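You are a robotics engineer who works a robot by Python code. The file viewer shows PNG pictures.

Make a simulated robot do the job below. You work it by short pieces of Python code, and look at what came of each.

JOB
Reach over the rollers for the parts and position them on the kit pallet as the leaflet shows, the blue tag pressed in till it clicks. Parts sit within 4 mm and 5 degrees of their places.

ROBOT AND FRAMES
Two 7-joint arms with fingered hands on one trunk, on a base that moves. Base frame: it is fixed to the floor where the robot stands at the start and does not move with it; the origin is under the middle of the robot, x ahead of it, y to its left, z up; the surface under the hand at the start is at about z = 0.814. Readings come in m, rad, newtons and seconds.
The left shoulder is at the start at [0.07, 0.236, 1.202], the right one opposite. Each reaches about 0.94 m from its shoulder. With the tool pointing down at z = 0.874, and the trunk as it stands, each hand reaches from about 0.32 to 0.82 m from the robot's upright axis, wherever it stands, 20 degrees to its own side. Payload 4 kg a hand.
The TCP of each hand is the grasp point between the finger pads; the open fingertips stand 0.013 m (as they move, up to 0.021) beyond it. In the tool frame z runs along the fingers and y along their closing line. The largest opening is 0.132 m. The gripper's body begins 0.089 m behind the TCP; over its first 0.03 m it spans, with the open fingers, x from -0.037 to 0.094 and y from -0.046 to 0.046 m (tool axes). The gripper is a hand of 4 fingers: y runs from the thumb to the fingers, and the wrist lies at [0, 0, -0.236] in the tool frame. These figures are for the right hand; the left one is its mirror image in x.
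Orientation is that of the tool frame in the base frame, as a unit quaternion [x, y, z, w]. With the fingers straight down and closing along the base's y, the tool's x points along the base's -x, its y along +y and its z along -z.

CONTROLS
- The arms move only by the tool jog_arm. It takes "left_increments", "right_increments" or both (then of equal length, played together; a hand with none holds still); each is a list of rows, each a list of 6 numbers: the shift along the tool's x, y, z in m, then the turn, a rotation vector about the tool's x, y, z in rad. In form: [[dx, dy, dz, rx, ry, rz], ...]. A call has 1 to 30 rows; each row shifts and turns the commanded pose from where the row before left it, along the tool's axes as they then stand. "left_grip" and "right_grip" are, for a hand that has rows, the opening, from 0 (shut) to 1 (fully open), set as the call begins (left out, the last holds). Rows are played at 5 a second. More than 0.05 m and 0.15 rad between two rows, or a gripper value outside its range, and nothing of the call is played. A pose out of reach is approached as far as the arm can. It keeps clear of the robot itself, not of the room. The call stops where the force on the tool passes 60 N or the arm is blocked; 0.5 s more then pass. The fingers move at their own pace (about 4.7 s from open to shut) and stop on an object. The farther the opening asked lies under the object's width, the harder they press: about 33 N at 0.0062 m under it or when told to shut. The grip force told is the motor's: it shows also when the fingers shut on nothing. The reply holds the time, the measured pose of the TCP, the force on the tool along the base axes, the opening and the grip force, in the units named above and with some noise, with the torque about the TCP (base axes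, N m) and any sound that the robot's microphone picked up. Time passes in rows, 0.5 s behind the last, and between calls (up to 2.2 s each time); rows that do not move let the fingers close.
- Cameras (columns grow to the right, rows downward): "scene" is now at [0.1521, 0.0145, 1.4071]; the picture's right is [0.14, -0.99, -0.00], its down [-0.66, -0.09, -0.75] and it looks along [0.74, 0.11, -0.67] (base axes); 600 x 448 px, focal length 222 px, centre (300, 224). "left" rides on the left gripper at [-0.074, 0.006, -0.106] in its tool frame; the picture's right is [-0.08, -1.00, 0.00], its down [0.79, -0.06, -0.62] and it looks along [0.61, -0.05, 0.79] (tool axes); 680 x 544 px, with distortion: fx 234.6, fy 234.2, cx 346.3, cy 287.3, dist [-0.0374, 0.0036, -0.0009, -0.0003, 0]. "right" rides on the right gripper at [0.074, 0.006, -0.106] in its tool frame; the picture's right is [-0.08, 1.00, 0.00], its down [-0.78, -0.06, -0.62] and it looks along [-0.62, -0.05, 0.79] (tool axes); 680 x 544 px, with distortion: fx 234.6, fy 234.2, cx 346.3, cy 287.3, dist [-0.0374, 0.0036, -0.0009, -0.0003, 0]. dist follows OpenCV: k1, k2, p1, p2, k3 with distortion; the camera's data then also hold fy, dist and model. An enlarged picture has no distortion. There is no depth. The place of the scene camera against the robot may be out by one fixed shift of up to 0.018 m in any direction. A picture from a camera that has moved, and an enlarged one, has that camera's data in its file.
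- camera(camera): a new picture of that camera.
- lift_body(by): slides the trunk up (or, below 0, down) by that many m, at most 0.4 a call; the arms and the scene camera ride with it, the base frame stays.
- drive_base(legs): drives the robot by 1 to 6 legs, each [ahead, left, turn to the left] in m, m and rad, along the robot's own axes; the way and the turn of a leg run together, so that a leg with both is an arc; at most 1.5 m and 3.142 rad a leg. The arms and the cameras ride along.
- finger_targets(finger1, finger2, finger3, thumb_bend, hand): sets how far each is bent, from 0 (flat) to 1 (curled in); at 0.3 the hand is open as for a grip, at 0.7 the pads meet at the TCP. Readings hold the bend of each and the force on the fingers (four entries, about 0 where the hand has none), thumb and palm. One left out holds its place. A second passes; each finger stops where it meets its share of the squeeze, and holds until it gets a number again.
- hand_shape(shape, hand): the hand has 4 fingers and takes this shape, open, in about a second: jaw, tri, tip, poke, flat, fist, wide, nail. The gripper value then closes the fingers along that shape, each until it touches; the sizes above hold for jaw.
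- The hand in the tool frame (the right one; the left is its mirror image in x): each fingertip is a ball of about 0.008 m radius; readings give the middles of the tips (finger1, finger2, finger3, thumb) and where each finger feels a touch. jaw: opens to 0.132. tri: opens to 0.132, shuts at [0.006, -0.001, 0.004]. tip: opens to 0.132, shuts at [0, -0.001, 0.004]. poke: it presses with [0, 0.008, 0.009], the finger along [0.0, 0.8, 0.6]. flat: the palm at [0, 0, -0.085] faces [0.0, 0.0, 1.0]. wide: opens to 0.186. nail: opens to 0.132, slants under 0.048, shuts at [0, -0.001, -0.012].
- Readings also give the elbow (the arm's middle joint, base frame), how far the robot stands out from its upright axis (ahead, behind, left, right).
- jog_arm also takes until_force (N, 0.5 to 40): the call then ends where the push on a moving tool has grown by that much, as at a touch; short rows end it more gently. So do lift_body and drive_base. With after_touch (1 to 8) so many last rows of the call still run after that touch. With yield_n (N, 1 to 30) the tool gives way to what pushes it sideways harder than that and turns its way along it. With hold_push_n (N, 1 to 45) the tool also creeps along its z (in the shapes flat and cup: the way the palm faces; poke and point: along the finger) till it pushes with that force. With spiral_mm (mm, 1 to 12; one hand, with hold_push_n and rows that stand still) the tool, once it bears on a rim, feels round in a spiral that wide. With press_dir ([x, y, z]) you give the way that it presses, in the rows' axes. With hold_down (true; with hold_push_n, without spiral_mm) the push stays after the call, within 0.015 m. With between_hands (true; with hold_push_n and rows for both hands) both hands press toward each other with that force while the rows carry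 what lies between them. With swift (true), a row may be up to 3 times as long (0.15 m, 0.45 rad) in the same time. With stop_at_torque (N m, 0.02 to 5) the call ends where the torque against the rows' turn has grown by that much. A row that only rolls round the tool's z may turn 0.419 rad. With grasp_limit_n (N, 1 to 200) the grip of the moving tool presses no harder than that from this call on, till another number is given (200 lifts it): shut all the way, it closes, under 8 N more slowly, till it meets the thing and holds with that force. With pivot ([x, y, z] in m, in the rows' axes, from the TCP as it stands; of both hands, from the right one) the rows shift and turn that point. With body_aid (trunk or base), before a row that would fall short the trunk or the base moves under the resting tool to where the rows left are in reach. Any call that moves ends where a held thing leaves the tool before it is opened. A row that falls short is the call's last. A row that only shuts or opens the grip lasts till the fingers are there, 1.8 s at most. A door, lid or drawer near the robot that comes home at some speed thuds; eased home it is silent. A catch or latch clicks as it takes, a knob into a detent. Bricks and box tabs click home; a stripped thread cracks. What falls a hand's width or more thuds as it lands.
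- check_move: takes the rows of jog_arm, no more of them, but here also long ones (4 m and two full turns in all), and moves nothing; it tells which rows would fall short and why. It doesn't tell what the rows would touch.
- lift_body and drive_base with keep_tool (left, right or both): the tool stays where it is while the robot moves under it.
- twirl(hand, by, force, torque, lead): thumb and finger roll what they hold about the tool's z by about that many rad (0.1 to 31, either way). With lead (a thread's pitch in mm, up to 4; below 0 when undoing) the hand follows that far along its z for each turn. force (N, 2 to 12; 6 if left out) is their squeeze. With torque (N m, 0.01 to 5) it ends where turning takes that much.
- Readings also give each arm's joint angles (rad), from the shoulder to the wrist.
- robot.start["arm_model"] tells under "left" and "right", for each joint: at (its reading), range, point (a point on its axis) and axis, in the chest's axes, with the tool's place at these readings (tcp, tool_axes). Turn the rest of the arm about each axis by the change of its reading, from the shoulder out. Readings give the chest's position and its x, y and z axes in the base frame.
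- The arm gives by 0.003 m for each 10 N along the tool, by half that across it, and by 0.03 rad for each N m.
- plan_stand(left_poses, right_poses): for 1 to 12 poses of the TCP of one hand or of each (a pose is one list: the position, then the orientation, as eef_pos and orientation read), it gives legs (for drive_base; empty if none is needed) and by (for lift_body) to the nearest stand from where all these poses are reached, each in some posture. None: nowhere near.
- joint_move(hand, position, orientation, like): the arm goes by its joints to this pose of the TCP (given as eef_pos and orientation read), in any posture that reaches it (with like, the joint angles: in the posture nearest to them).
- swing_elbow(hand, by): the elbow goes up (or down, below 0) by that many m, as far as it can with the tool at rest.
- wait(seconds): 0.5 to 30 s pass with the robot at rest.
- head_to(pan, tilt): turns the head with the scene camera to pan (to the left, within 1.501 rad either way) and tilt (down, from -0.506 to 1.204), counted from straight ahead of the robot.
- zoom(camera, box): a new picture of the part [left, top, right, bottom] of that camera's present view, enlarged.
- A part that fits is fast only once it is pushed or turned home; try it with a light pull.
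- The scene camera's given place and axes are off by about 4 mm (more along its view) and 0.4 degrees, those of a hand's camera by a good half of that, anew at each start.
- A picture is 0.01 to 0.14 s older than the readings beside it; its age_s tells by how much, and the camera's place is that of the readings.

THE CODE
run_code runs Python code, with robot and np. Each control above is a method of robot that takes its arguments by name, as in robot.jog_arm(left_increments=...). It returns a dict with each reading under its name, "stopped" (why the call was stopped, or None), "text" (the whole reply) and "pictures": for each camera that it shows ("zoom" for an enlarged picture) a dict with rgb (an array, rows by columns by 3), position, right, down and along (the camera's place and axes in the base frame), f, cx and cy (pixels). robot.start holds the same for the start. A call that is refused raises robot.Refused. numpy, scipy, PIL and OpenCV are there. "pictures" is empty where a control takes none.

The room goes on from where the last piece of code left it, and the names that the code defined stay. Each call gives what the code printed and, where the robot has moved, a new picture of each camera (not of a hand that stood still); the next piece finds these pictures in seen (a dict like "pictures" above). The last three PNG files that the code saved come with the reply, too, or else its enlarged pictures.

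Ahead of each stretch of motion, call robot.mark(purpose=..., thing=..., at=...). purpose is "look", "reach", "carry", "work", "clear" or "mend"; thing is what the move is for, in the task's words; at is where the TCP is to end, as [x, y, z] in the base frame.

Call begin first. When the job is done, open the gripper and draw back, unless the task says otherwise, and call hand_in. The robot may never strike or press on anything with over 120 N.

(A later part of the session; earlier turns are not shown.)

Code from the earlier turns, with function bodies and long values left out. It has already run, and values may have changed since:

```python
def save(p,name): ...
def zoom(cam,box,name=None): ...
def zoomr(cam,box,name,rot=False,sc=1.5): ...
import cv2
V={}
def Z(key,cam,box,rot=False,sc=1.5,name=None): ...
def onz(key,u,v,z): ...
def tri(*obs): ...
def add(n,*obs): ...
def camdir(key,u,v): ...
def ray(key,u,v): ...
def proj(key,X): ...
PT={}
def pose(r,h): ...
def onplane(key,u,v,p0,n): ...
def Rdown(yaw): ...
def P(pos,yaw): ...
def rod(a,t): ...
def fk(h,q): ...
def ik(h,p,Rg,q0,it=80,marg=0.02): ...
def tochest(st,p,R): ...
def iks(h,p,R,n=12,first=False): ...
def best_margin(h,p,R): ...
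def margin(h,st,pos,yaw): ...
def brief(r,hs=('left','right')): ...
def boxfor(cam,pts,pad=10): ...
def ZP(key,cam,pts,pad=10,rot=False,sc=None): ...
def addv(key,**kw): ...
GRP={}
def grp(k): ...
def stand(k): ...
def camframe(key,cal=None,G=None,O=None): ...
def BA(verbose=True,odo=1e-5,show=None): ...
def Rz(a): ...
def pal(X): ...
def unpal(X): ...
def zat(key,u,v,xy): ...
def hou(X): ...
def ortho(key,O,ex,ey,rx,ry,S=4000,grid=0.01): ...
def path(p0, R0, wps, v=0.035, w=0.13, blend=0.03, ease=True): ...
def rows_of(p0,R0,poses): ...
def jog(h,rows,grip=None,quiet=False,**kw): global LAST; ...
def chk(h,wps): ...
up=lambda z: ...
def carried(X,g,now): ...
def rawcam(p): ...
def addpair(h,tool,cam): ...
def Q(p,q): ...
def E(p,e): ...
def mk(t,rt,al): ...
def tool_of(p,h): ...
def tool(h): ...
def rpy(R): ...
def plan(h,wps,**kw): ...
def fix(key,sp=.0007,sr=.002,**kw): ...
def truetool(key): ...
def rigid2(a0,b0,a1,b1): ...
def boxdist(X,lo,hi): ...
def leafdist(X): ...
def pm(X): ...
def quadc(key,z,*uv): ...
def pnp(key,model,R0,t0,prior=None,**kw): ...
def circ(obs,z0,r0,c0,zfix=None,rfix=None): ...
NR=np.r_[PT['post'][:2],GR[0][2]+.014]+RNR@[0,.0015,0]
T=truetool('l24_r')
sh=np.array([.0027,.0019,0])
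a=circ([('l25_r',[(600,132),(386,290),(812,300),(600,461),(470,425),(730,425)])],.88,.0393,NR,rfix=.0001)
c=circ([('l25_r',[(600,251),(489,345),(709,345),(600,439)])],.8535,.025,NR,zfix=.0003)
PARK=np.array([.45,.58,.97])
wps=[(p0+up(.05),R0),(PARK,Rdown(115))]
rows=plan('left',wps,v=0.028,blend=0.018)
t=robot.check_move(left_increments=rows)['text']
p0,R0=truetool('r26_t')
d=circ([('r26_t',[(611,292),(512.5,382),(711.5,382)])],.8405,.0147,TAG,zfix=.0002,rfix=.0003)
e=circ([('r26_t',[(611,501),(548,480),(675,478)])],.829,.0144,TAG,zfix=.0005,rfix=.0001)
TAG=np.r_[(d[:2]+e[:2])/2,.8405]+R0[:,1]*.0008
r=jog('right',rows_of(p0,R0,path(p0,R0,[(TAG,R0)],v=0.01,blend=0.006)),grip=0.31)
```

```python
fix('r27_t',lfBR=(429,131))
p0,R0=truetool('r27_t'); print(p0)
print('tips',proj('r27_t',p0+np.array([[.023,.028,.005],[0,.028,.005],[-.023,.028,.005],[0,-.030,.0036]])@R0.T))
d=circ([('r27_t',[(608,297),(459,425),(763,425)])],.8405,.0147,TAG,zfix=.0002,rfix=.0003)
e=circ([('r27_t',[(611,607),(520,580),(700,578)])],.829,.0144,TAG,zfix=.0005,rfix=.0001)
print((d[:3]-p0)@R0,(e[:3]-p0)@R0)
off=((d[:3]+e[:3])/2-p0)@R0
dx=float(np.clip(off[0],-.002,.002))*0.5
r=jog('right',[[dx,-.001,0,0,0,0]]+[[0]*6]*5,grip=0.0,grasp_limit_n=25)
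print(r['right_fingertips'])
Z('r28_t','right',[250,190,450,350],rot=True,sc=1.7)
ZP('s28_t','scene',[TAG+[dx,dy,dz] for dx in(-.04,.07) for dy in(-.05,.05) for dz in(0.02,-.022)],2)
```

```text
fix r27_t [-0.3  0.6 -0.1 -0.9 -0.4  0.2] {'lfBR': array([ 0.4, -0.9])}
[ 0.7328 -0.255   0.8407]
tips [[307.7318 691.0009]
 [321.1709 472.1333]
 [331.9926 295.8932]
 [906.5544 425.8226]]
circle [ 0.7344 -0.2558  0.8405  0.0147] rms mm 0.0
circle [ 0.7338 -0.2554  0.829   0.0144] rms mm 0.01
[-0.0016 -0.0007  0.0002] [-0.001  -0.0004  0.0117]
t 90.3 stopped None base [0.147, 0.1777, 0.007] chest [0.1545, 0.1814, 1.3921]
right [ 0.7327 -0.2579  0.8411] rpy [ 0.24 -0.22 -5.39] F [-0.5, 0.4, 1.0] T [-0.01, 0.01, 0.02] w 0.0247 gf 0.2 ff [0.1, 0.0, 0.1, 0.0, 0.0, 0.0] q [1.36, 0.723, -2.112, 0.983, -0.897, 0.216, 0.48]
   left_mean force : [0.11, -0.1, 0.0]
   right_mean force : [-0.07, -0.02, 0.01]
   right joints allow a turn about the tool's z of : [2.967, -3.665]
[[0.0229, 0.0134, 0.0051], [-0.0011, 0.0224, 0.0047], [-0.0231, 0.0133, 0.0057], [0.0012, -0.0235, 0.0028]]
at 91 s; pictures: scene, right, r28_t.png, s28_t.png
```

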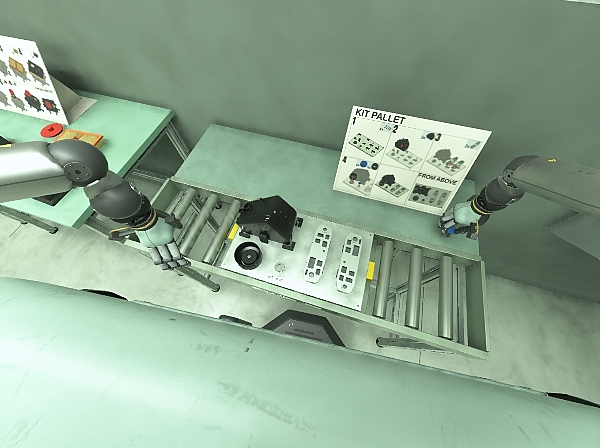

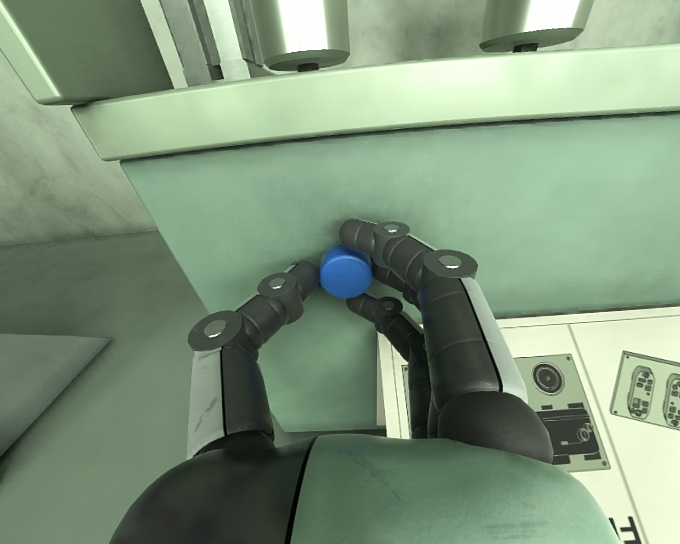

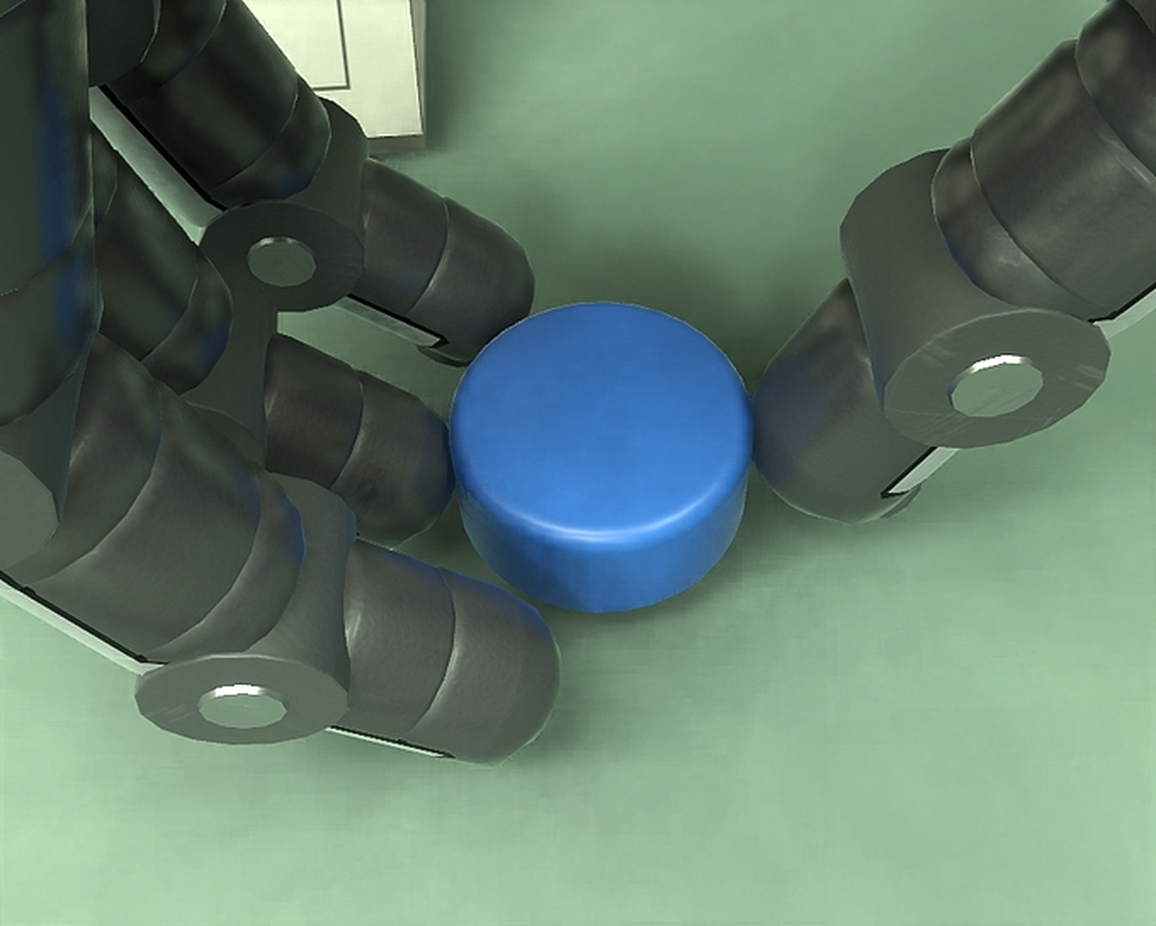

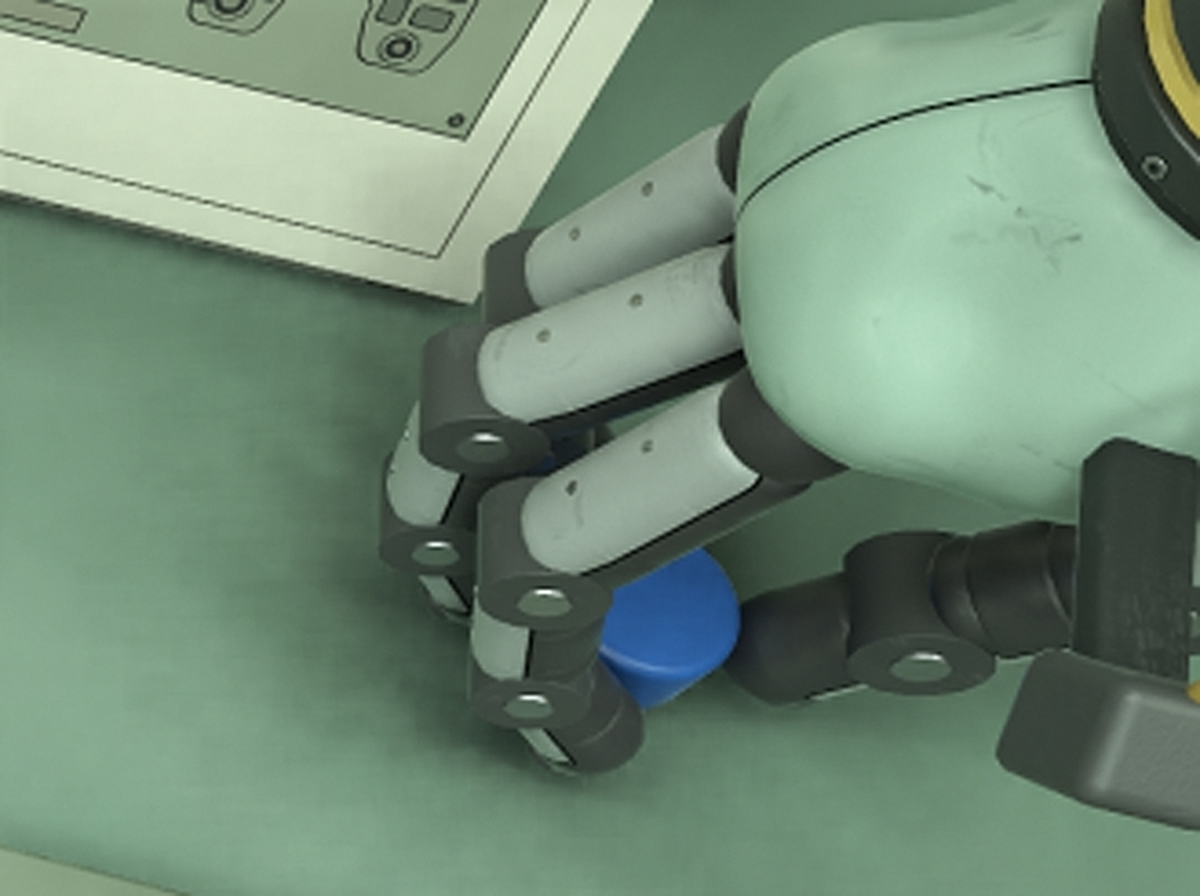

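```python
LAST=r=robot.wait(seconds=1.0); brief(r,('right',)); print(r['right_fingertips'])
Z('r29_t','right',[250,190,450,350],rot=True,sc=1.7)
```

```text
t 92.0 stopped None base [0.147, 0.1777, 0.007] chest [0.1544, 0.1814, 1.3922]
right [ 0.7326 -0.2581  0.8413] rpy [ 0.24 -0.22 -5.39] F [0.5, -0.3, 0.4] T [0.02, 0.0, 0.0] w 0.0121 gf 24.9 ff [0.0, 13.6, 0.1, 0.1, 14.1, 0.1] q [1.361, 0.723, -2.112, 0.983, -0.897, 0.216, 0.48]
   left_mean force : [0.37, 0.14, -0.03]
   right_mean force : [0.07, -0.04, 0.41]
   right_touch : [None, [-0.0002, 0.0211, 0.0057], None, [-0.0003, -0.007, 0.0017]]
[[0.0237, -0.0084, -0.0015], [0.0, 0.026, 0.0062], [-0.0234, -0.0081, -0.0004], [-0.0003, -0.0141, 0.0008]]
at 92 s; pictures: scene, right, r29_t.png
```

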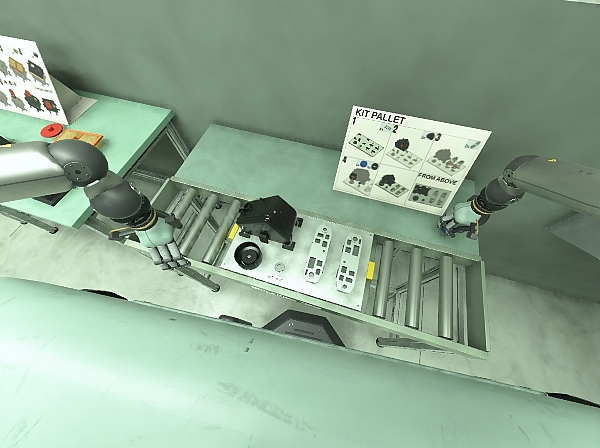

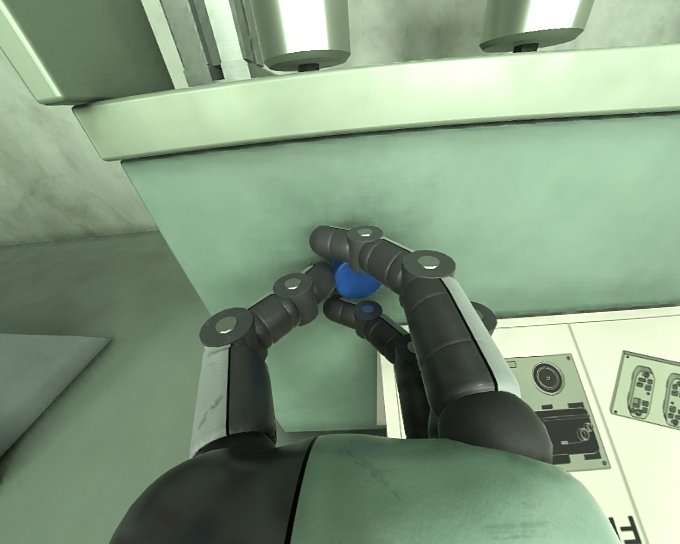

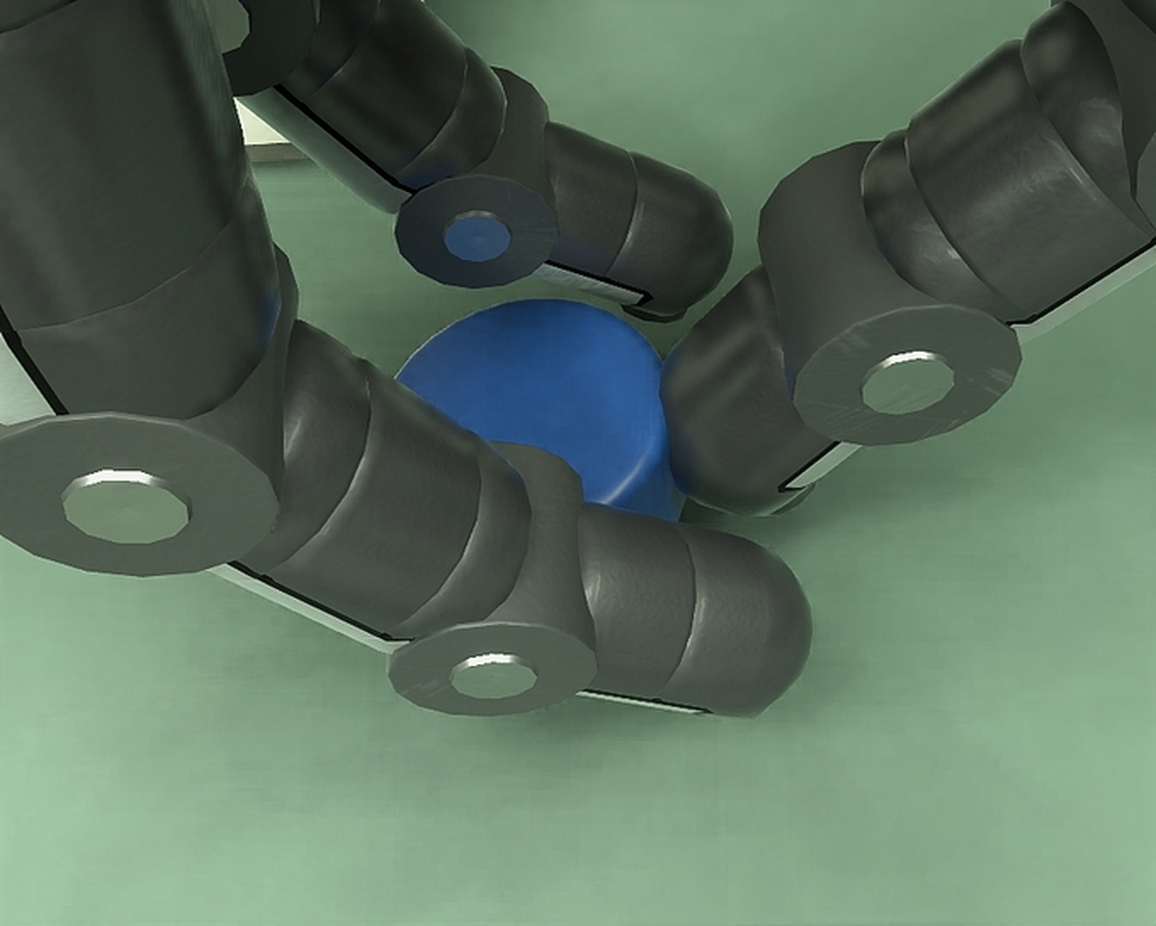

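```python
print(r['right_bend'])
ZP('s29_t','scene',[TAG+[dx,dy,dz] for dx in(-.04,.07) for dy in(-.05,.05) for dz in(0.02,-.022)],2)
Z('r29_z','right',[315,245,395,309],rot=True,sc=1.5)
```

```text
[0.77, 0.59, 0.77, 0.65]
at 92 s; pictures: s29_t.png, r29_z.png
```

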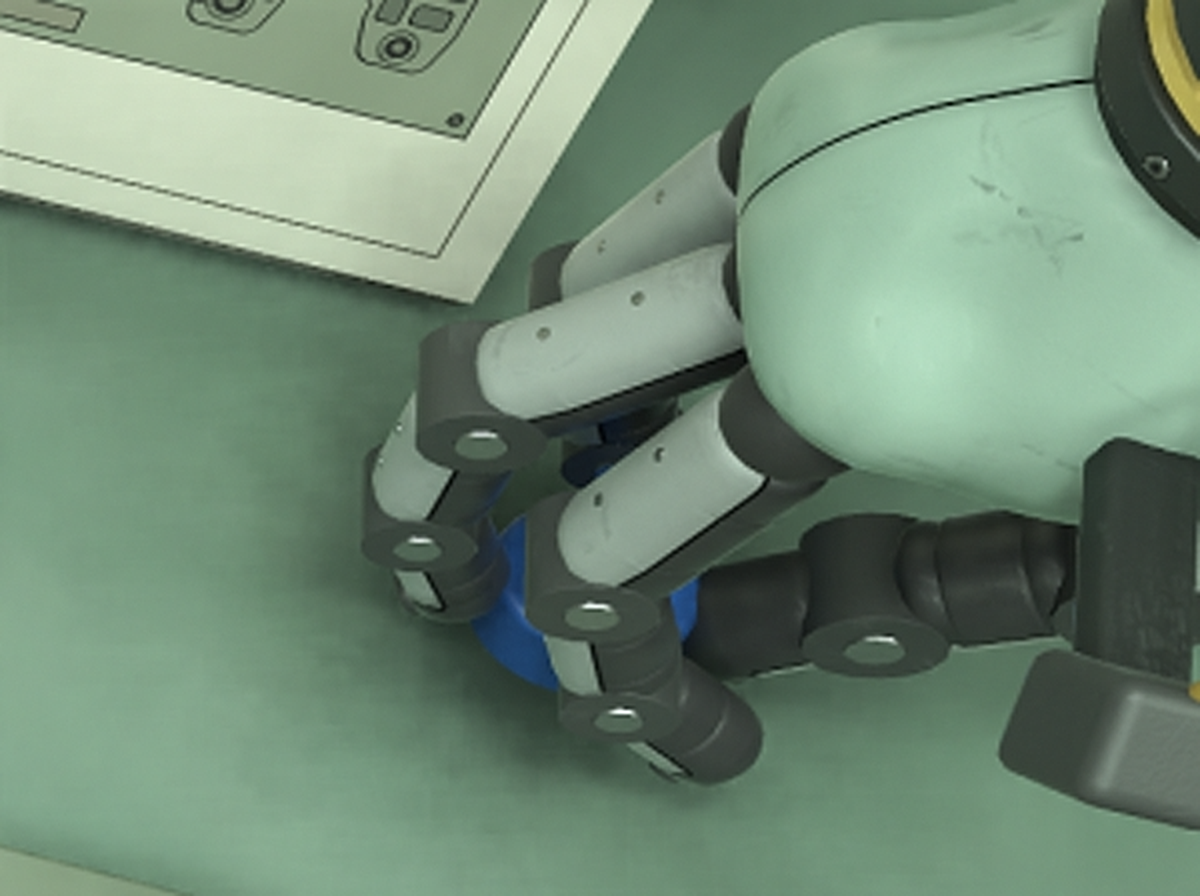

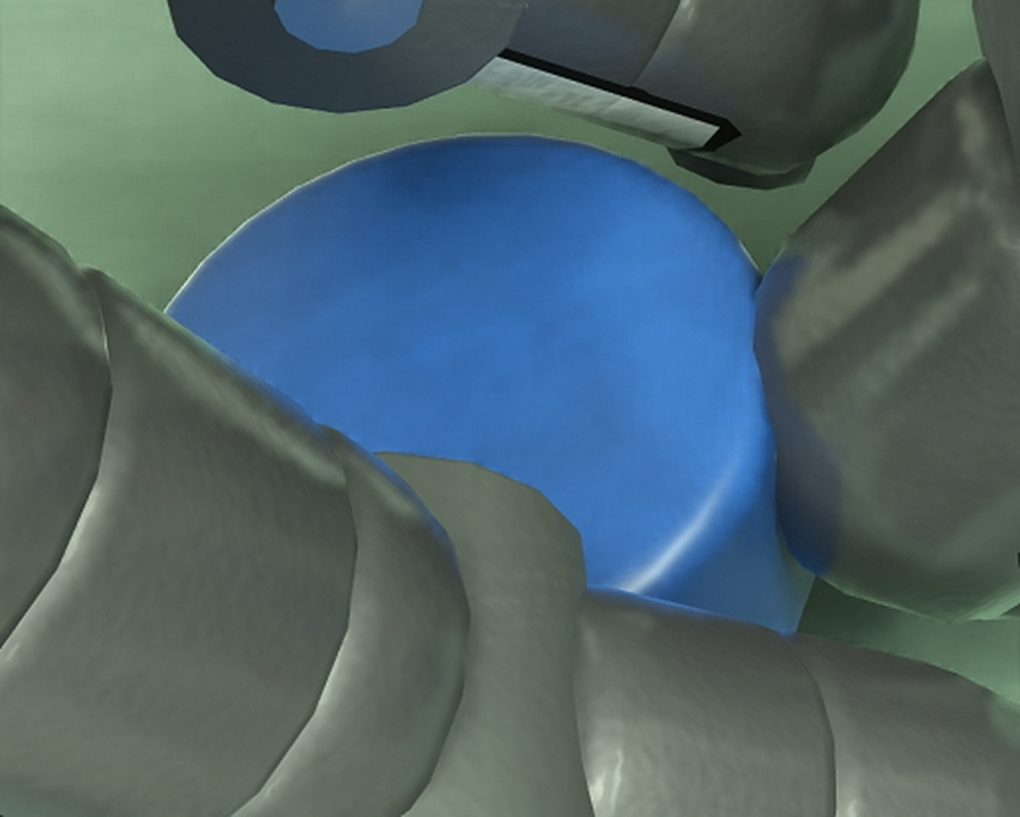

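```python
robot.mark(purpose='mend',thing='blue tag',at=[float(x) for x in TAG])
r=jog('right',[[0,.0006,0,0,0,0]]*4+[[0]*6]*3,grip=0.33)
print(r['right_fingertips'],r['right_bend'])
Z('r30_t','right',[250,190,450,350],rot=True,sc=1.7)
```

```text
t 94.7 stopped None base [0.147, 0.1777, 0.007] chest [0.1545, 0.1815, 1.3921]
right [ 0.7337 -0.2536  0.8392] rpy [ 0.24 -0.22 -5.39] F [0.7, -0.2, -0.3] T [0.02, 0.0, 0.02] w 0.0435 gf 0.0 ff [0.0, 0.0, 0.0, 0.1, 0.0, 0.0] q [1.36, 0.717, -2.112, 0.979, -0.899, 0.216, 0.483]
   left_mean force : [0.06, -0.1, -0.2]
   right_mean force : [-0.78, -0.11, 0.39]
   right joints allow a turn about the tool's z of : [2.967, -3.665]
[[0.0224, 0.0288, 0.0049], [0.0001, 0.0298, 0.0058], [-0.0234, 0.0288, 0.0048], [0.0002, -0.0317, 0.0037]] [0.57, 0.56, 0.57, 0.57]
at 95 s; pictures: scene, right, r30_t.png
```

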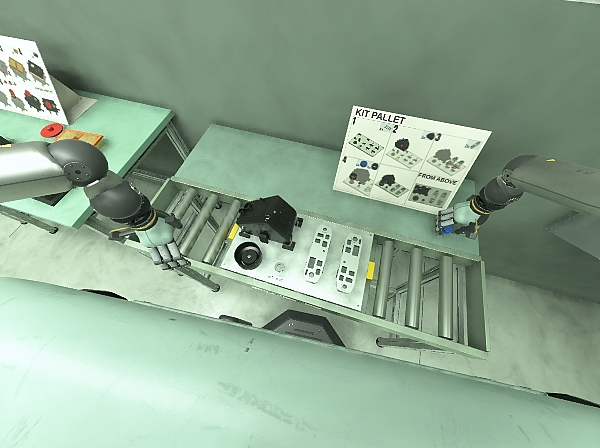

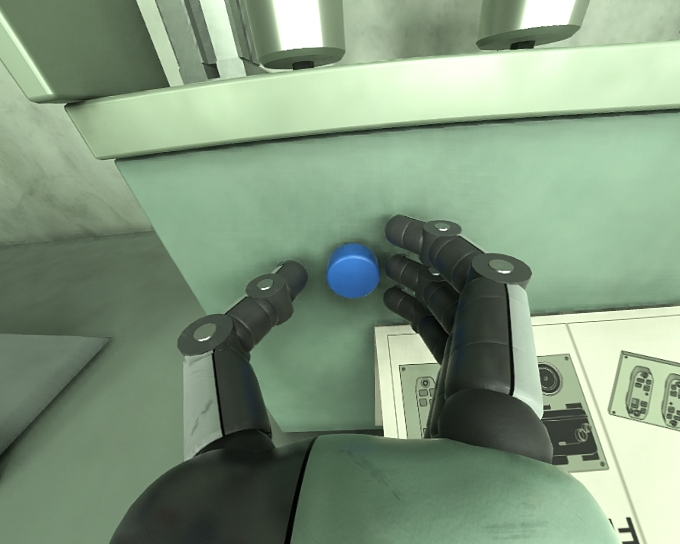

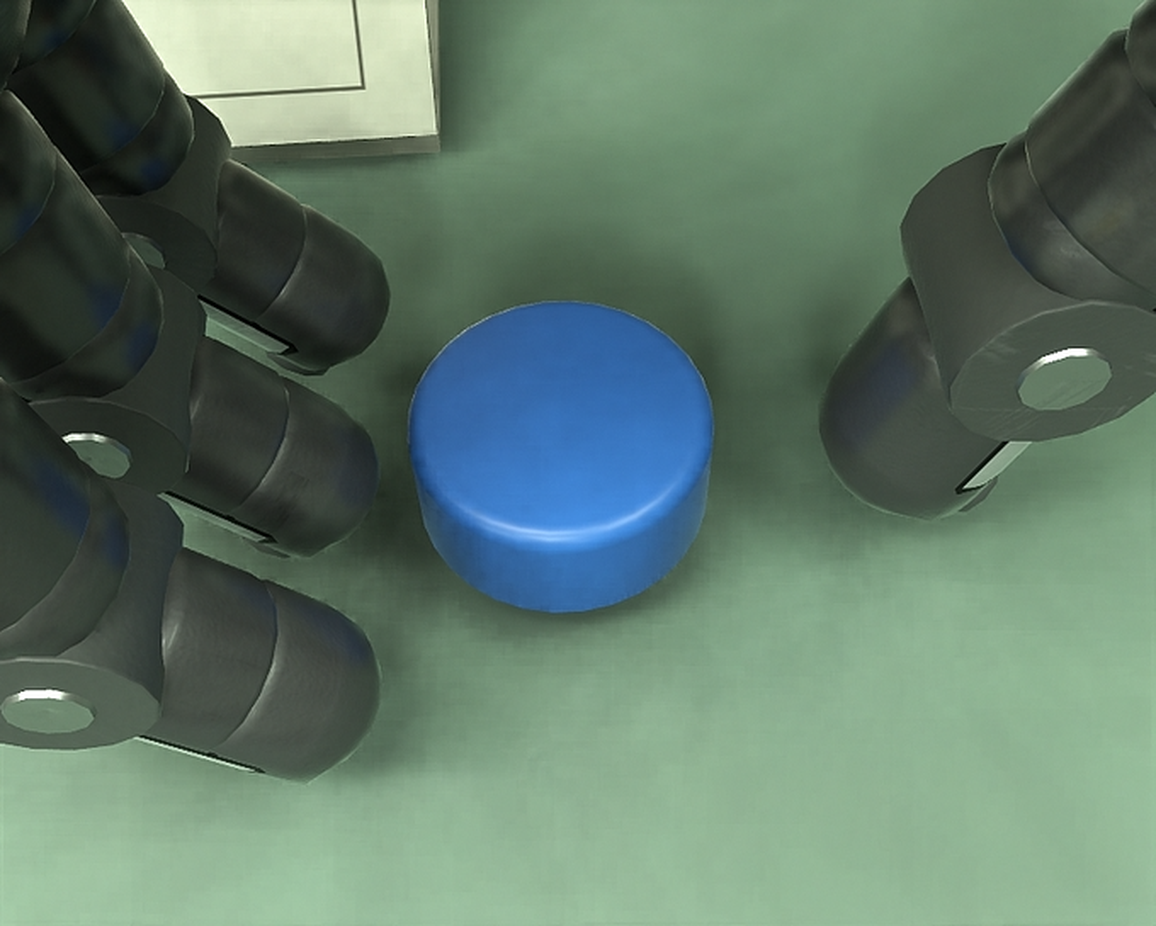

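```python
r=jog('right',[[0,.0037,0,0,0,0],[0]*6],quiet=True)
Z('r31_t','right',[250,190,450,350],rot=True,sc=1.7,name='tmp.png')
def bluebox(key):
    a=np.array(V[key]['im']).astype(int); m=((a[...,2]-a[...,0])>55).astype(np.uint8)
    m=cv2.morphologyEx(m,cv2.MORPH_OPEN,np.ones((7,7),np.uint8))
    n,l,st,c=cv2.connectedComponentsWithStats(m); i=1+np.argmax(st[1:,4]); return st[i],c[i]
print(bluebox('r28_t'),bluebox('r30_t'),bluebox('r31_t'))
assert abs(bluebox('r31_t')[1][0]-601)<12
LAST=r=robot.finger_targets(finger2=0.64,thumb_bend=0.64,hand='right'); brief(r,('right',))
print(r['right_fingertips'],r['right_bend'])
Z('r32_t','right',[250,190,450,350],rot=True,sc=1.7)
ZP('s32_t','scene',[TAG+[dx,dy,dz] for dx in(-.04,.07) for dy in(-.05,.05) for dz in(0.02,-.022)],2)
```

```text
(array([  451,   303,   302,   309, 71688], dtype=int32), array([604.9453, 451.1688])) (array([  411,   302,   302,   311, 74337], dtype=int32), array([562.7476, 454.0089])) (array([  448,   294,   302,   308, 73850], dtype=int32), array([599.4187, 444.7829]))
t 96.8 stopped None base [0.147, 0.1777, 0.007] chest [0.1554, 0.1813, 1.3926]
right [ 0.7331 -0.2518  0.8416] rpy [ 0.01 -0.11 -5.39] F [-0.5, 0.0, 2.7] T [0.02, 0.0, 0.0] w 0.0395 gf 7.4 ff [0.0, 8.0, 0.1, 0.0, 7.9, 0.0] q [1.36, 0.717, -2.108, 0.984, -0.901, 0.211, 0.487]
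   left_mean force : [0.13, 0.08, -0.2]
   right_mean force : [-0.12, -0.23, 0.87]
   right_touch : [None, [-0.0014, 0.0167, 0.0072], None, [-0.0007, -0.0131, 0.0049]]
[[0.0224, 0.0288, 0.0049], [-0.0002, 0.0216, 0.0059], [-0.0234, 0.0288, 0.0048], [0.0, -0.0208, 0.0048]] [0.57, 0.62, 0.57, 0.65]
at 97 s; pictures: scene, right, tmp.png, r32_t.png, s32_t.png
```

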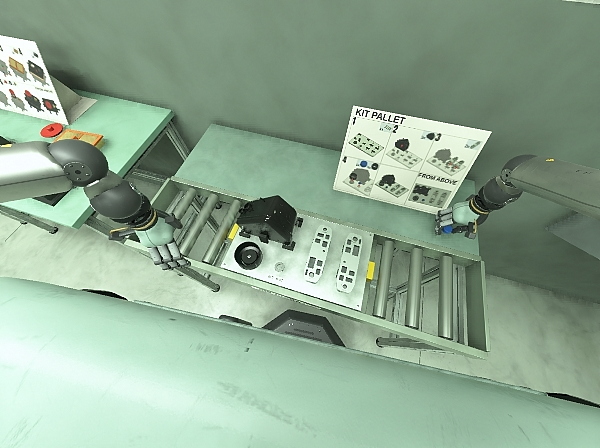

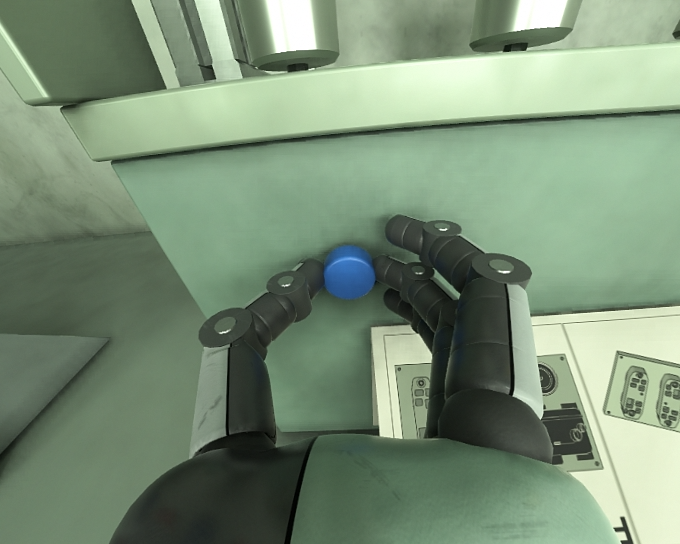

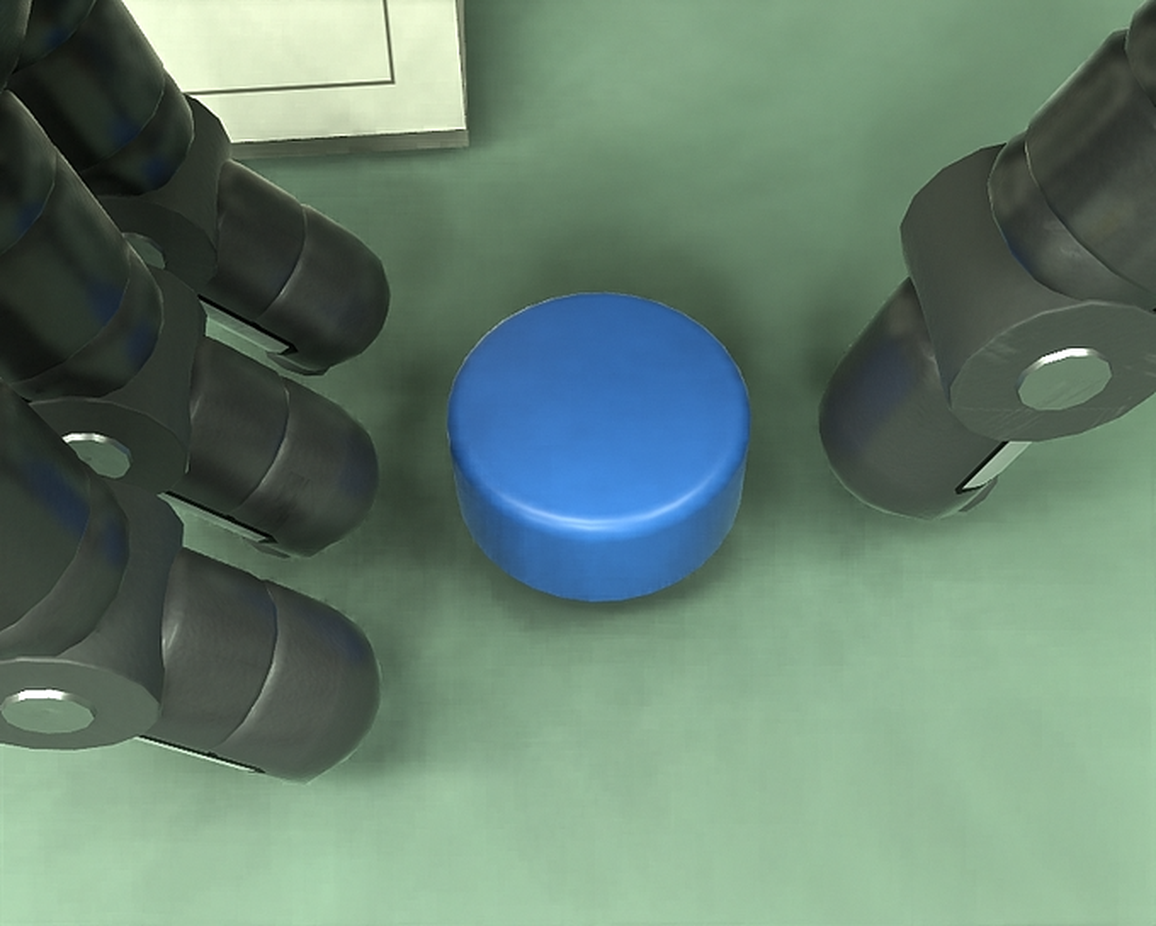

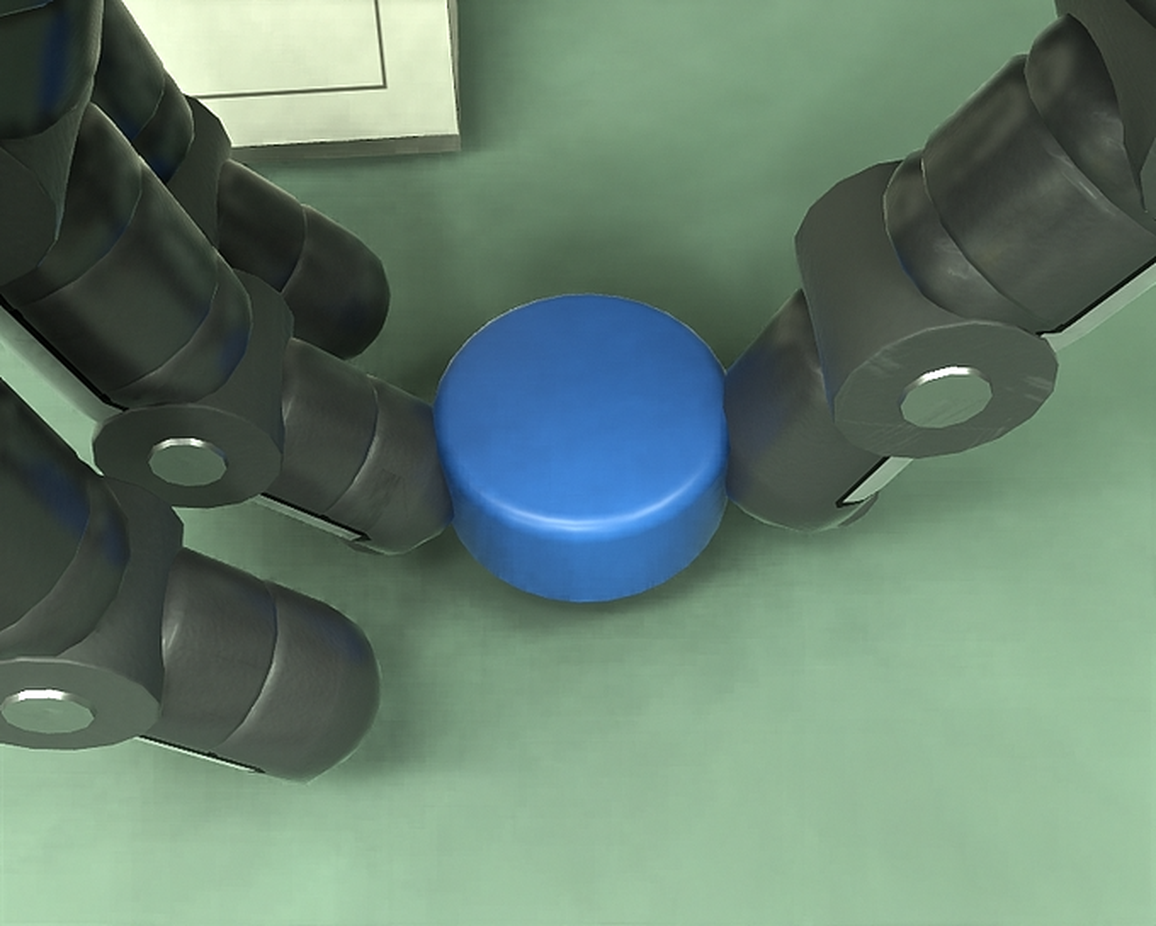

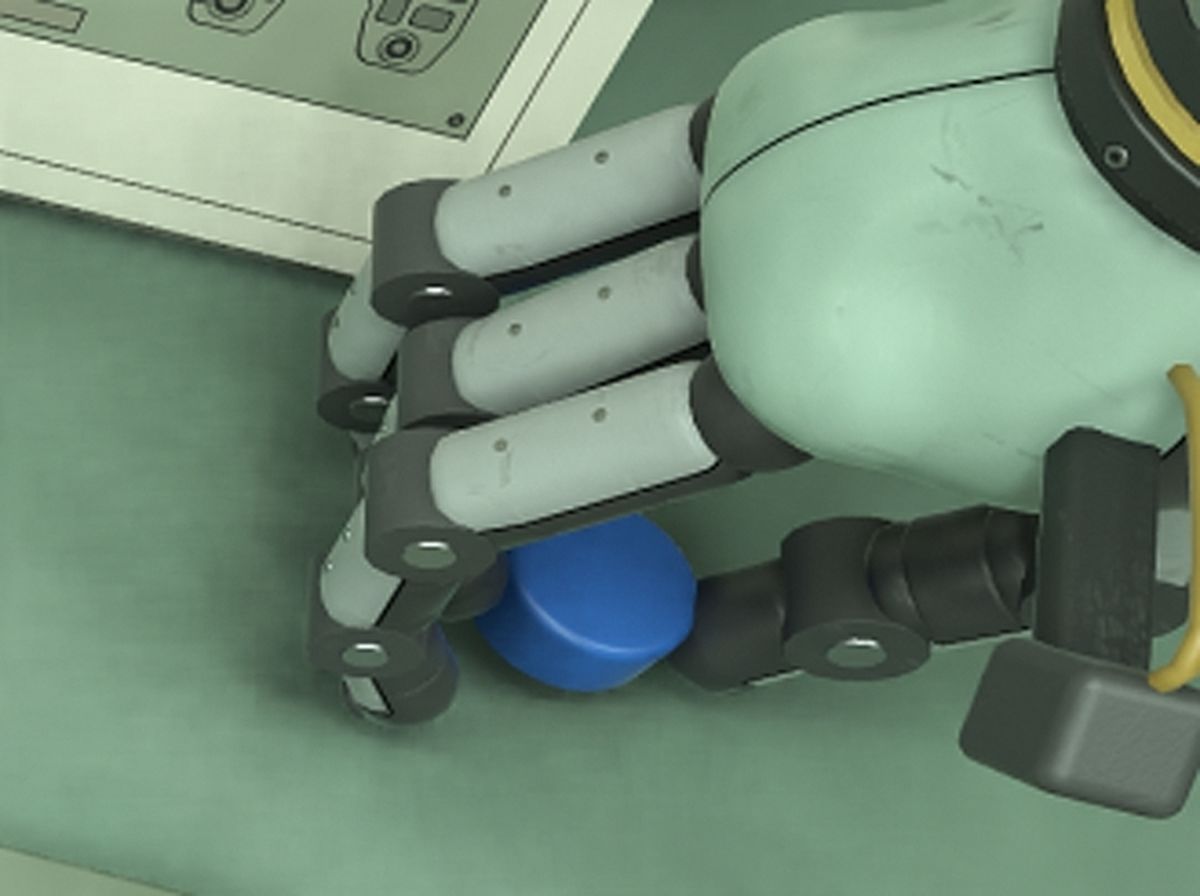

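```python
p0,R0=tool('right'); RS=Rdown(82)
NS=np.r_[PT['sock'][:2],.856]-RS@[-.0012,.001,0]
wps=[(p0+up(.05),R0),(np.array([.473,.19,.91]),Rdown(70)),(NS+up(.04)+[-.002,-.01,0],RS),(NS+up(.016),RS)]
ps=path(p0,R0,wps,v=0.032,blend=0.022); rows=rows_of(p0,R0,ps); print(len(rows))
body=np.array([[x,y,z] for x,y,z in [(-.012,-.064,-.044),(.012,-.064,-.044),(-.05,-.046,-.1),(.05,-.046,-.1),(-.035,.06,-.044),(-.035,.03,.014),(.035,.03,.014),(.035,.05,.005),(0,0,.0205)]])
for nm,lo,hi in [('housing',[.122,.255,.83],[.243,.452,.99]),('ring',[0,.33,.83],[.09,.42,.88]),('plates',[.024,.024,.83],[.225,.188,.861])]:
    print(nm,min(boxdist(pal(p+body@R.T),lo,hi) for p,R in ps))
t=robot.check_move(right_increments=rows)['text']; print(t); assert t.startswith('every row')
robot.mark(purpose='carry',thing='blue tag',at=[float(x) for x in NS])
r=jog('right',rows+[[0]*6])
Z('r33_t','right',[250,190,450,350],rot=True,sc=1.7)
ZP('l33_t','left',[PT['sock']+[dx,dy,dz] for dx in(-.035,.035) for dy in(-.02,.02) for dz in(0.05,-.012)],2,rot=True,sc=1.5)
ZP('s33_t','scene',[PT['sock']+[dx,dy,dz] for dx in(-.06,.06) for dy in(-.1,.1) for dz in(0.05,-.012)],2)
```

```text
23
housing 0.012609851885720613
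ring 0.02583304354247984
plates 0.023156272768353903
every row is in reach
right fingertips at the last pose, as now bent (base frame): [[0.446, 0.283, 0.866], [0.458, 0.305, 0.865], [0.453, 0.329, 0.866], [0.498, 0.299, 0.867]]
t 102.1 stopped None base [0.147, 0.1777, 0.007] chest [0.1545, 0.1847, 1.391]
right [0.4765 0.3025 0.8708] rpy [ 0.    0.   82.13] F [-1.2, 0.6, -0.1] T [0.0, 0.0, 0.0] w 0.039 gf 8.4 ff [0.0, 8.1, 0.0, 0.0, 8.0, 0.1] q [1.365, -0.237, -2.063, 1.566, -1.124, -0.202, 0.382]
   right_touch : [None, [-0.0006, 0.0169, 0.0064], None, [-0.0009, -0.0123, 0.0046]]
   right joints allow a turn about the tool's z of : [2.793, -3.491]
at 102 s; pictures: scene, right, r33_t.png, l33_t.png, s33_t.png
```

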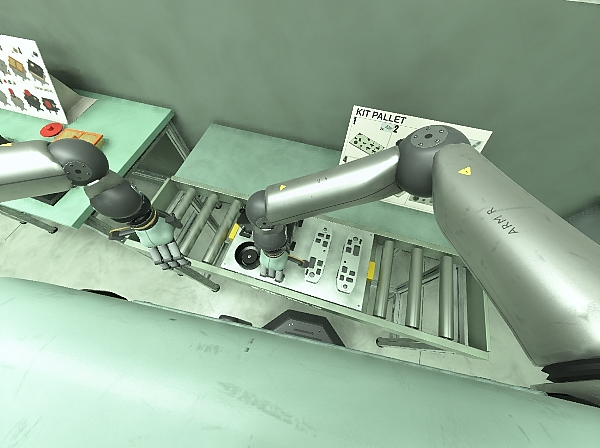

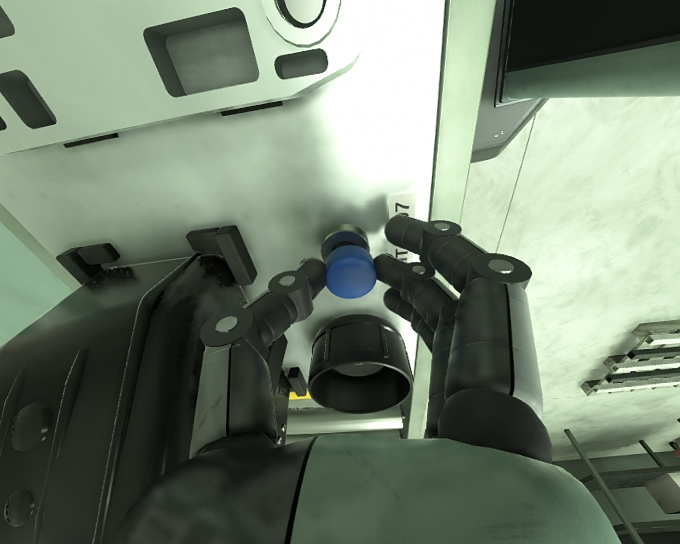

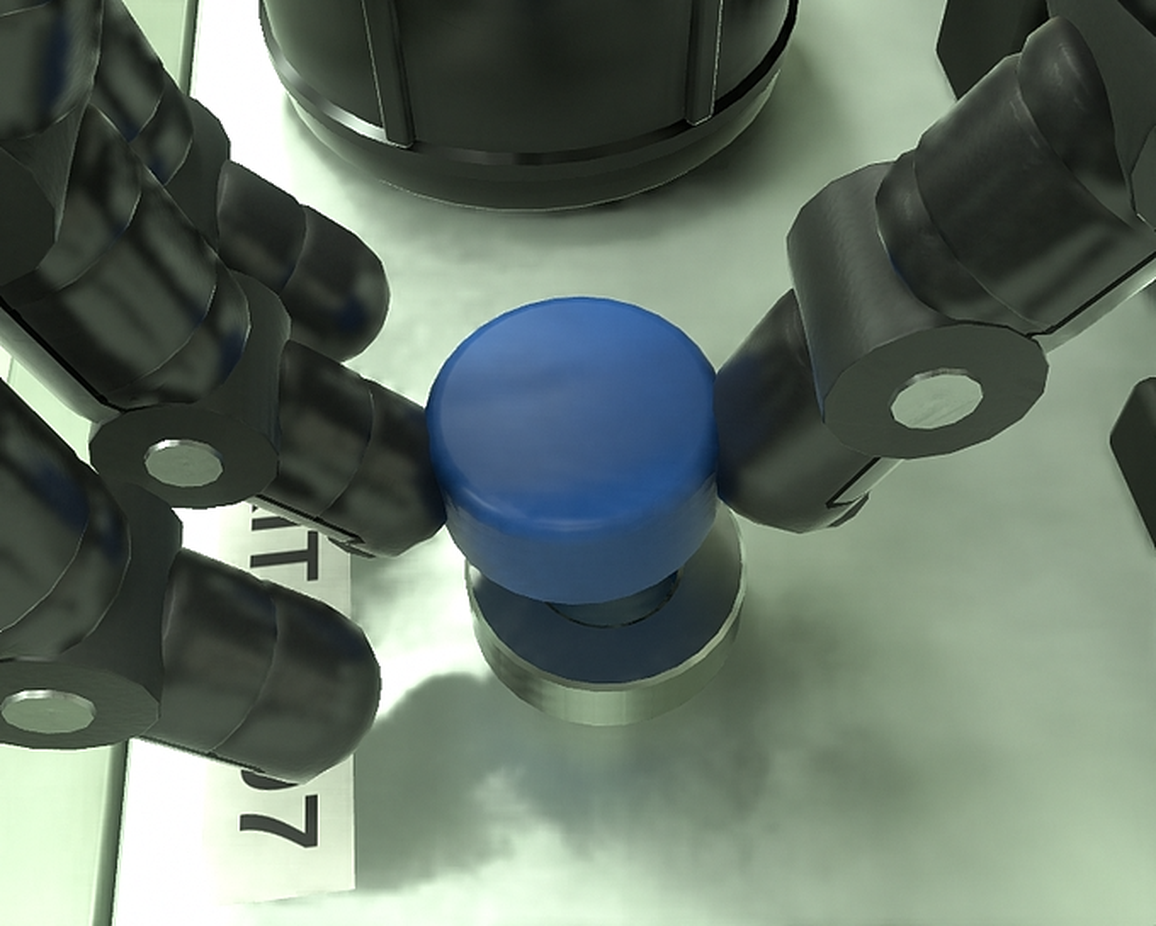

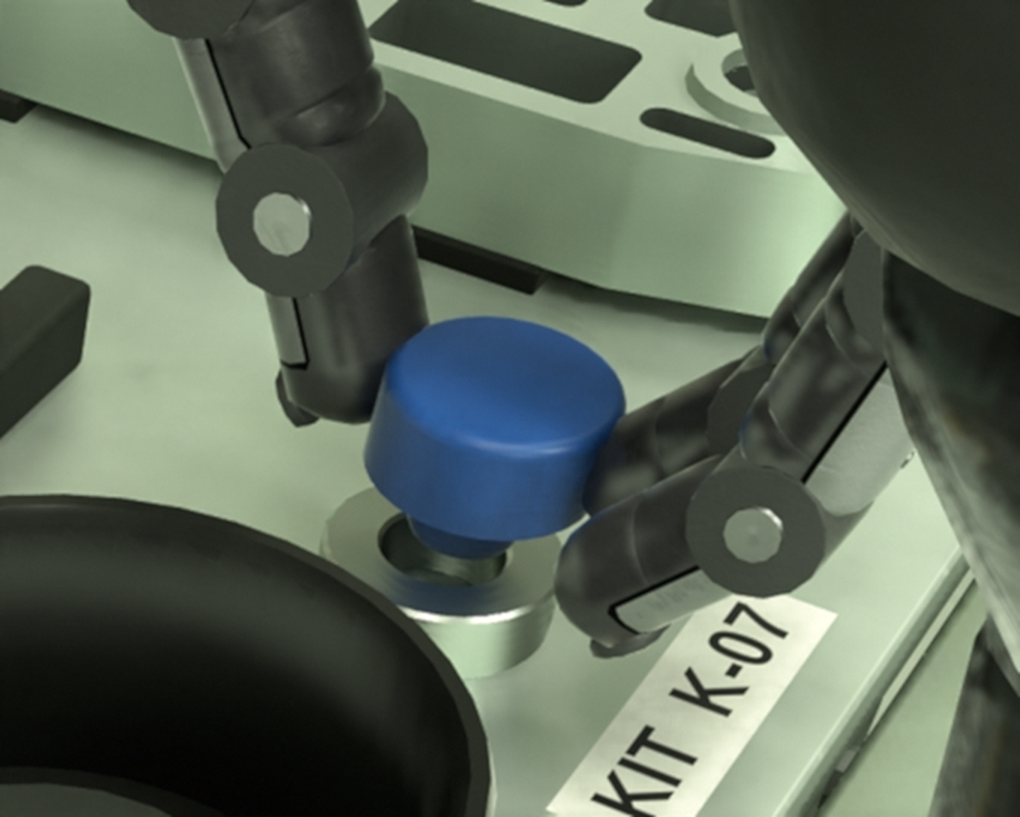

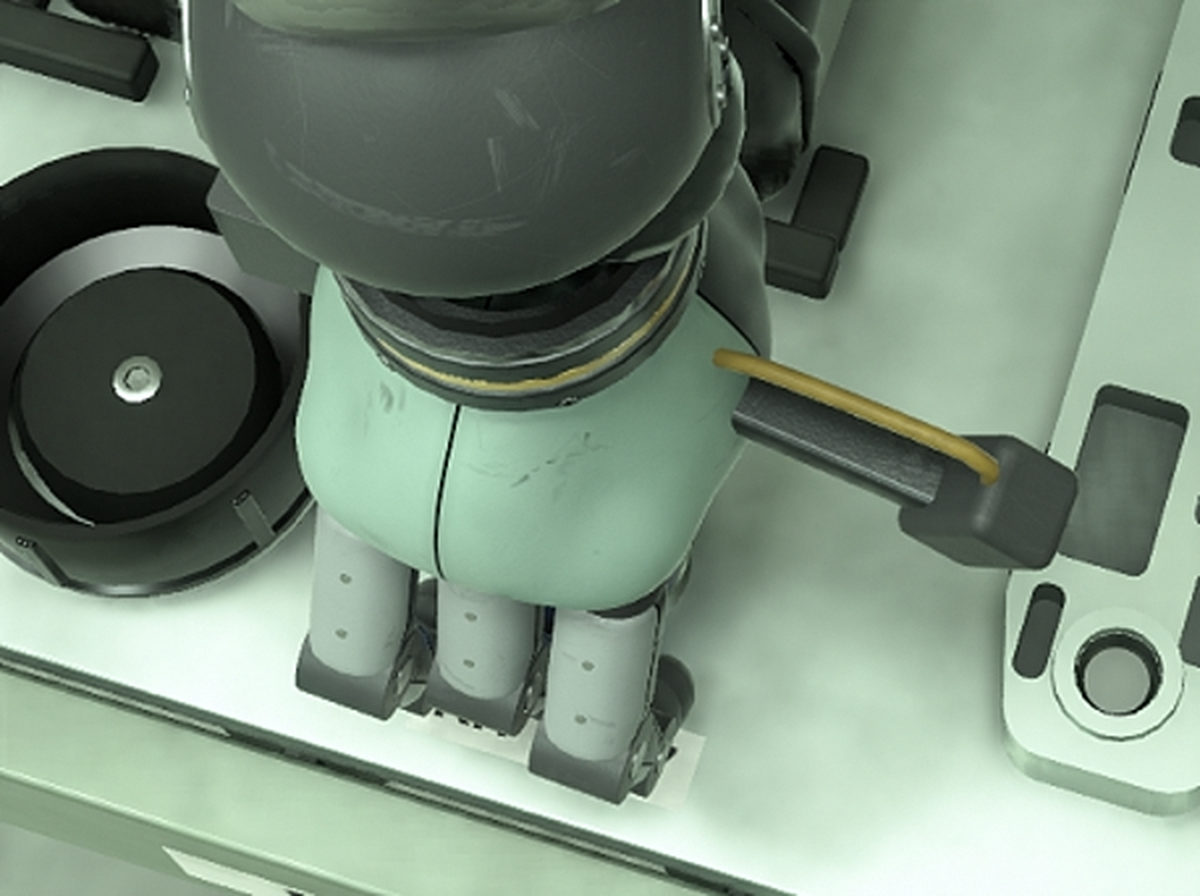

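```python
def recenter(key,c):
    g=grp(key); GRP[g]=GRP.get(g,np.zeros(6))+np.r_[V[key]['R0'].T@np.r_[PT['sock'][:2]-c[:2],0],0,0,0]
a=circ([('l33_t',[(377,540),(510,565),(455,589),(400,514),(400,573),(495,583)])],.8436,.0087,PT['sock'],zfix=1e-5,rfix=.0003); recenter('l33_t',a)
b=circ([('r33_t',[(545,603),(605,627),(660,610),(680,572)])],.8436,.0087,PT['sock'],zfix=1e-5,rfix=.0001)
b2=circ([('r33_t',[(466,575),(605,690),(746,565),(700,657),(510,652)])],.8430,.016,PT['sock'],zfix=1e-5); recenter('r33_t',(b+b2)/2)
hb=circ([('l33_t',[(364,455),(410,516),(495,540),(580,518)]),('r33_t',[(585,604),(480,573),(680,570)])],.859,.0145,PT['sock'])
ht=circ([('l33_t',[(490,316),(625,405),(420,331),(580,338)]),('r33_t',[(582,296),(426,420),(470,331),(690,338)])],.87,.0145,PT['sock'])
sb=circ([('l33_t',[(410,525),(465,559),(505,549),(430,548)])],hb[2]-.0085,.0066,PT['sock'],zfix=1e-5,rfix=.0003)
print(PT['sock'],tool('right')[0])
```

```text
circle [0.477  0.304  0.8436 0.0089] rms mm 0.15
circle [0.4773 0.3048 0.8436 0.0087] rms mm 0.12
circle [0.4775 0.3051 0.843  0.0158] rms mm 0.13
circle [0.4747 0.306  0.8574 0.0149] rms mm 0.13
circle [0.4743 0.3058 0.8704 0.0144] rms mm 0.09
circle [0.4751 0.3065 0.8489 0.0066] rms mm 0.08
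[0.477  0.3039 0.8436] [0.4771 0.3038 0.871 ]
at 102 s; pictures: none, as the robot has not moved
```

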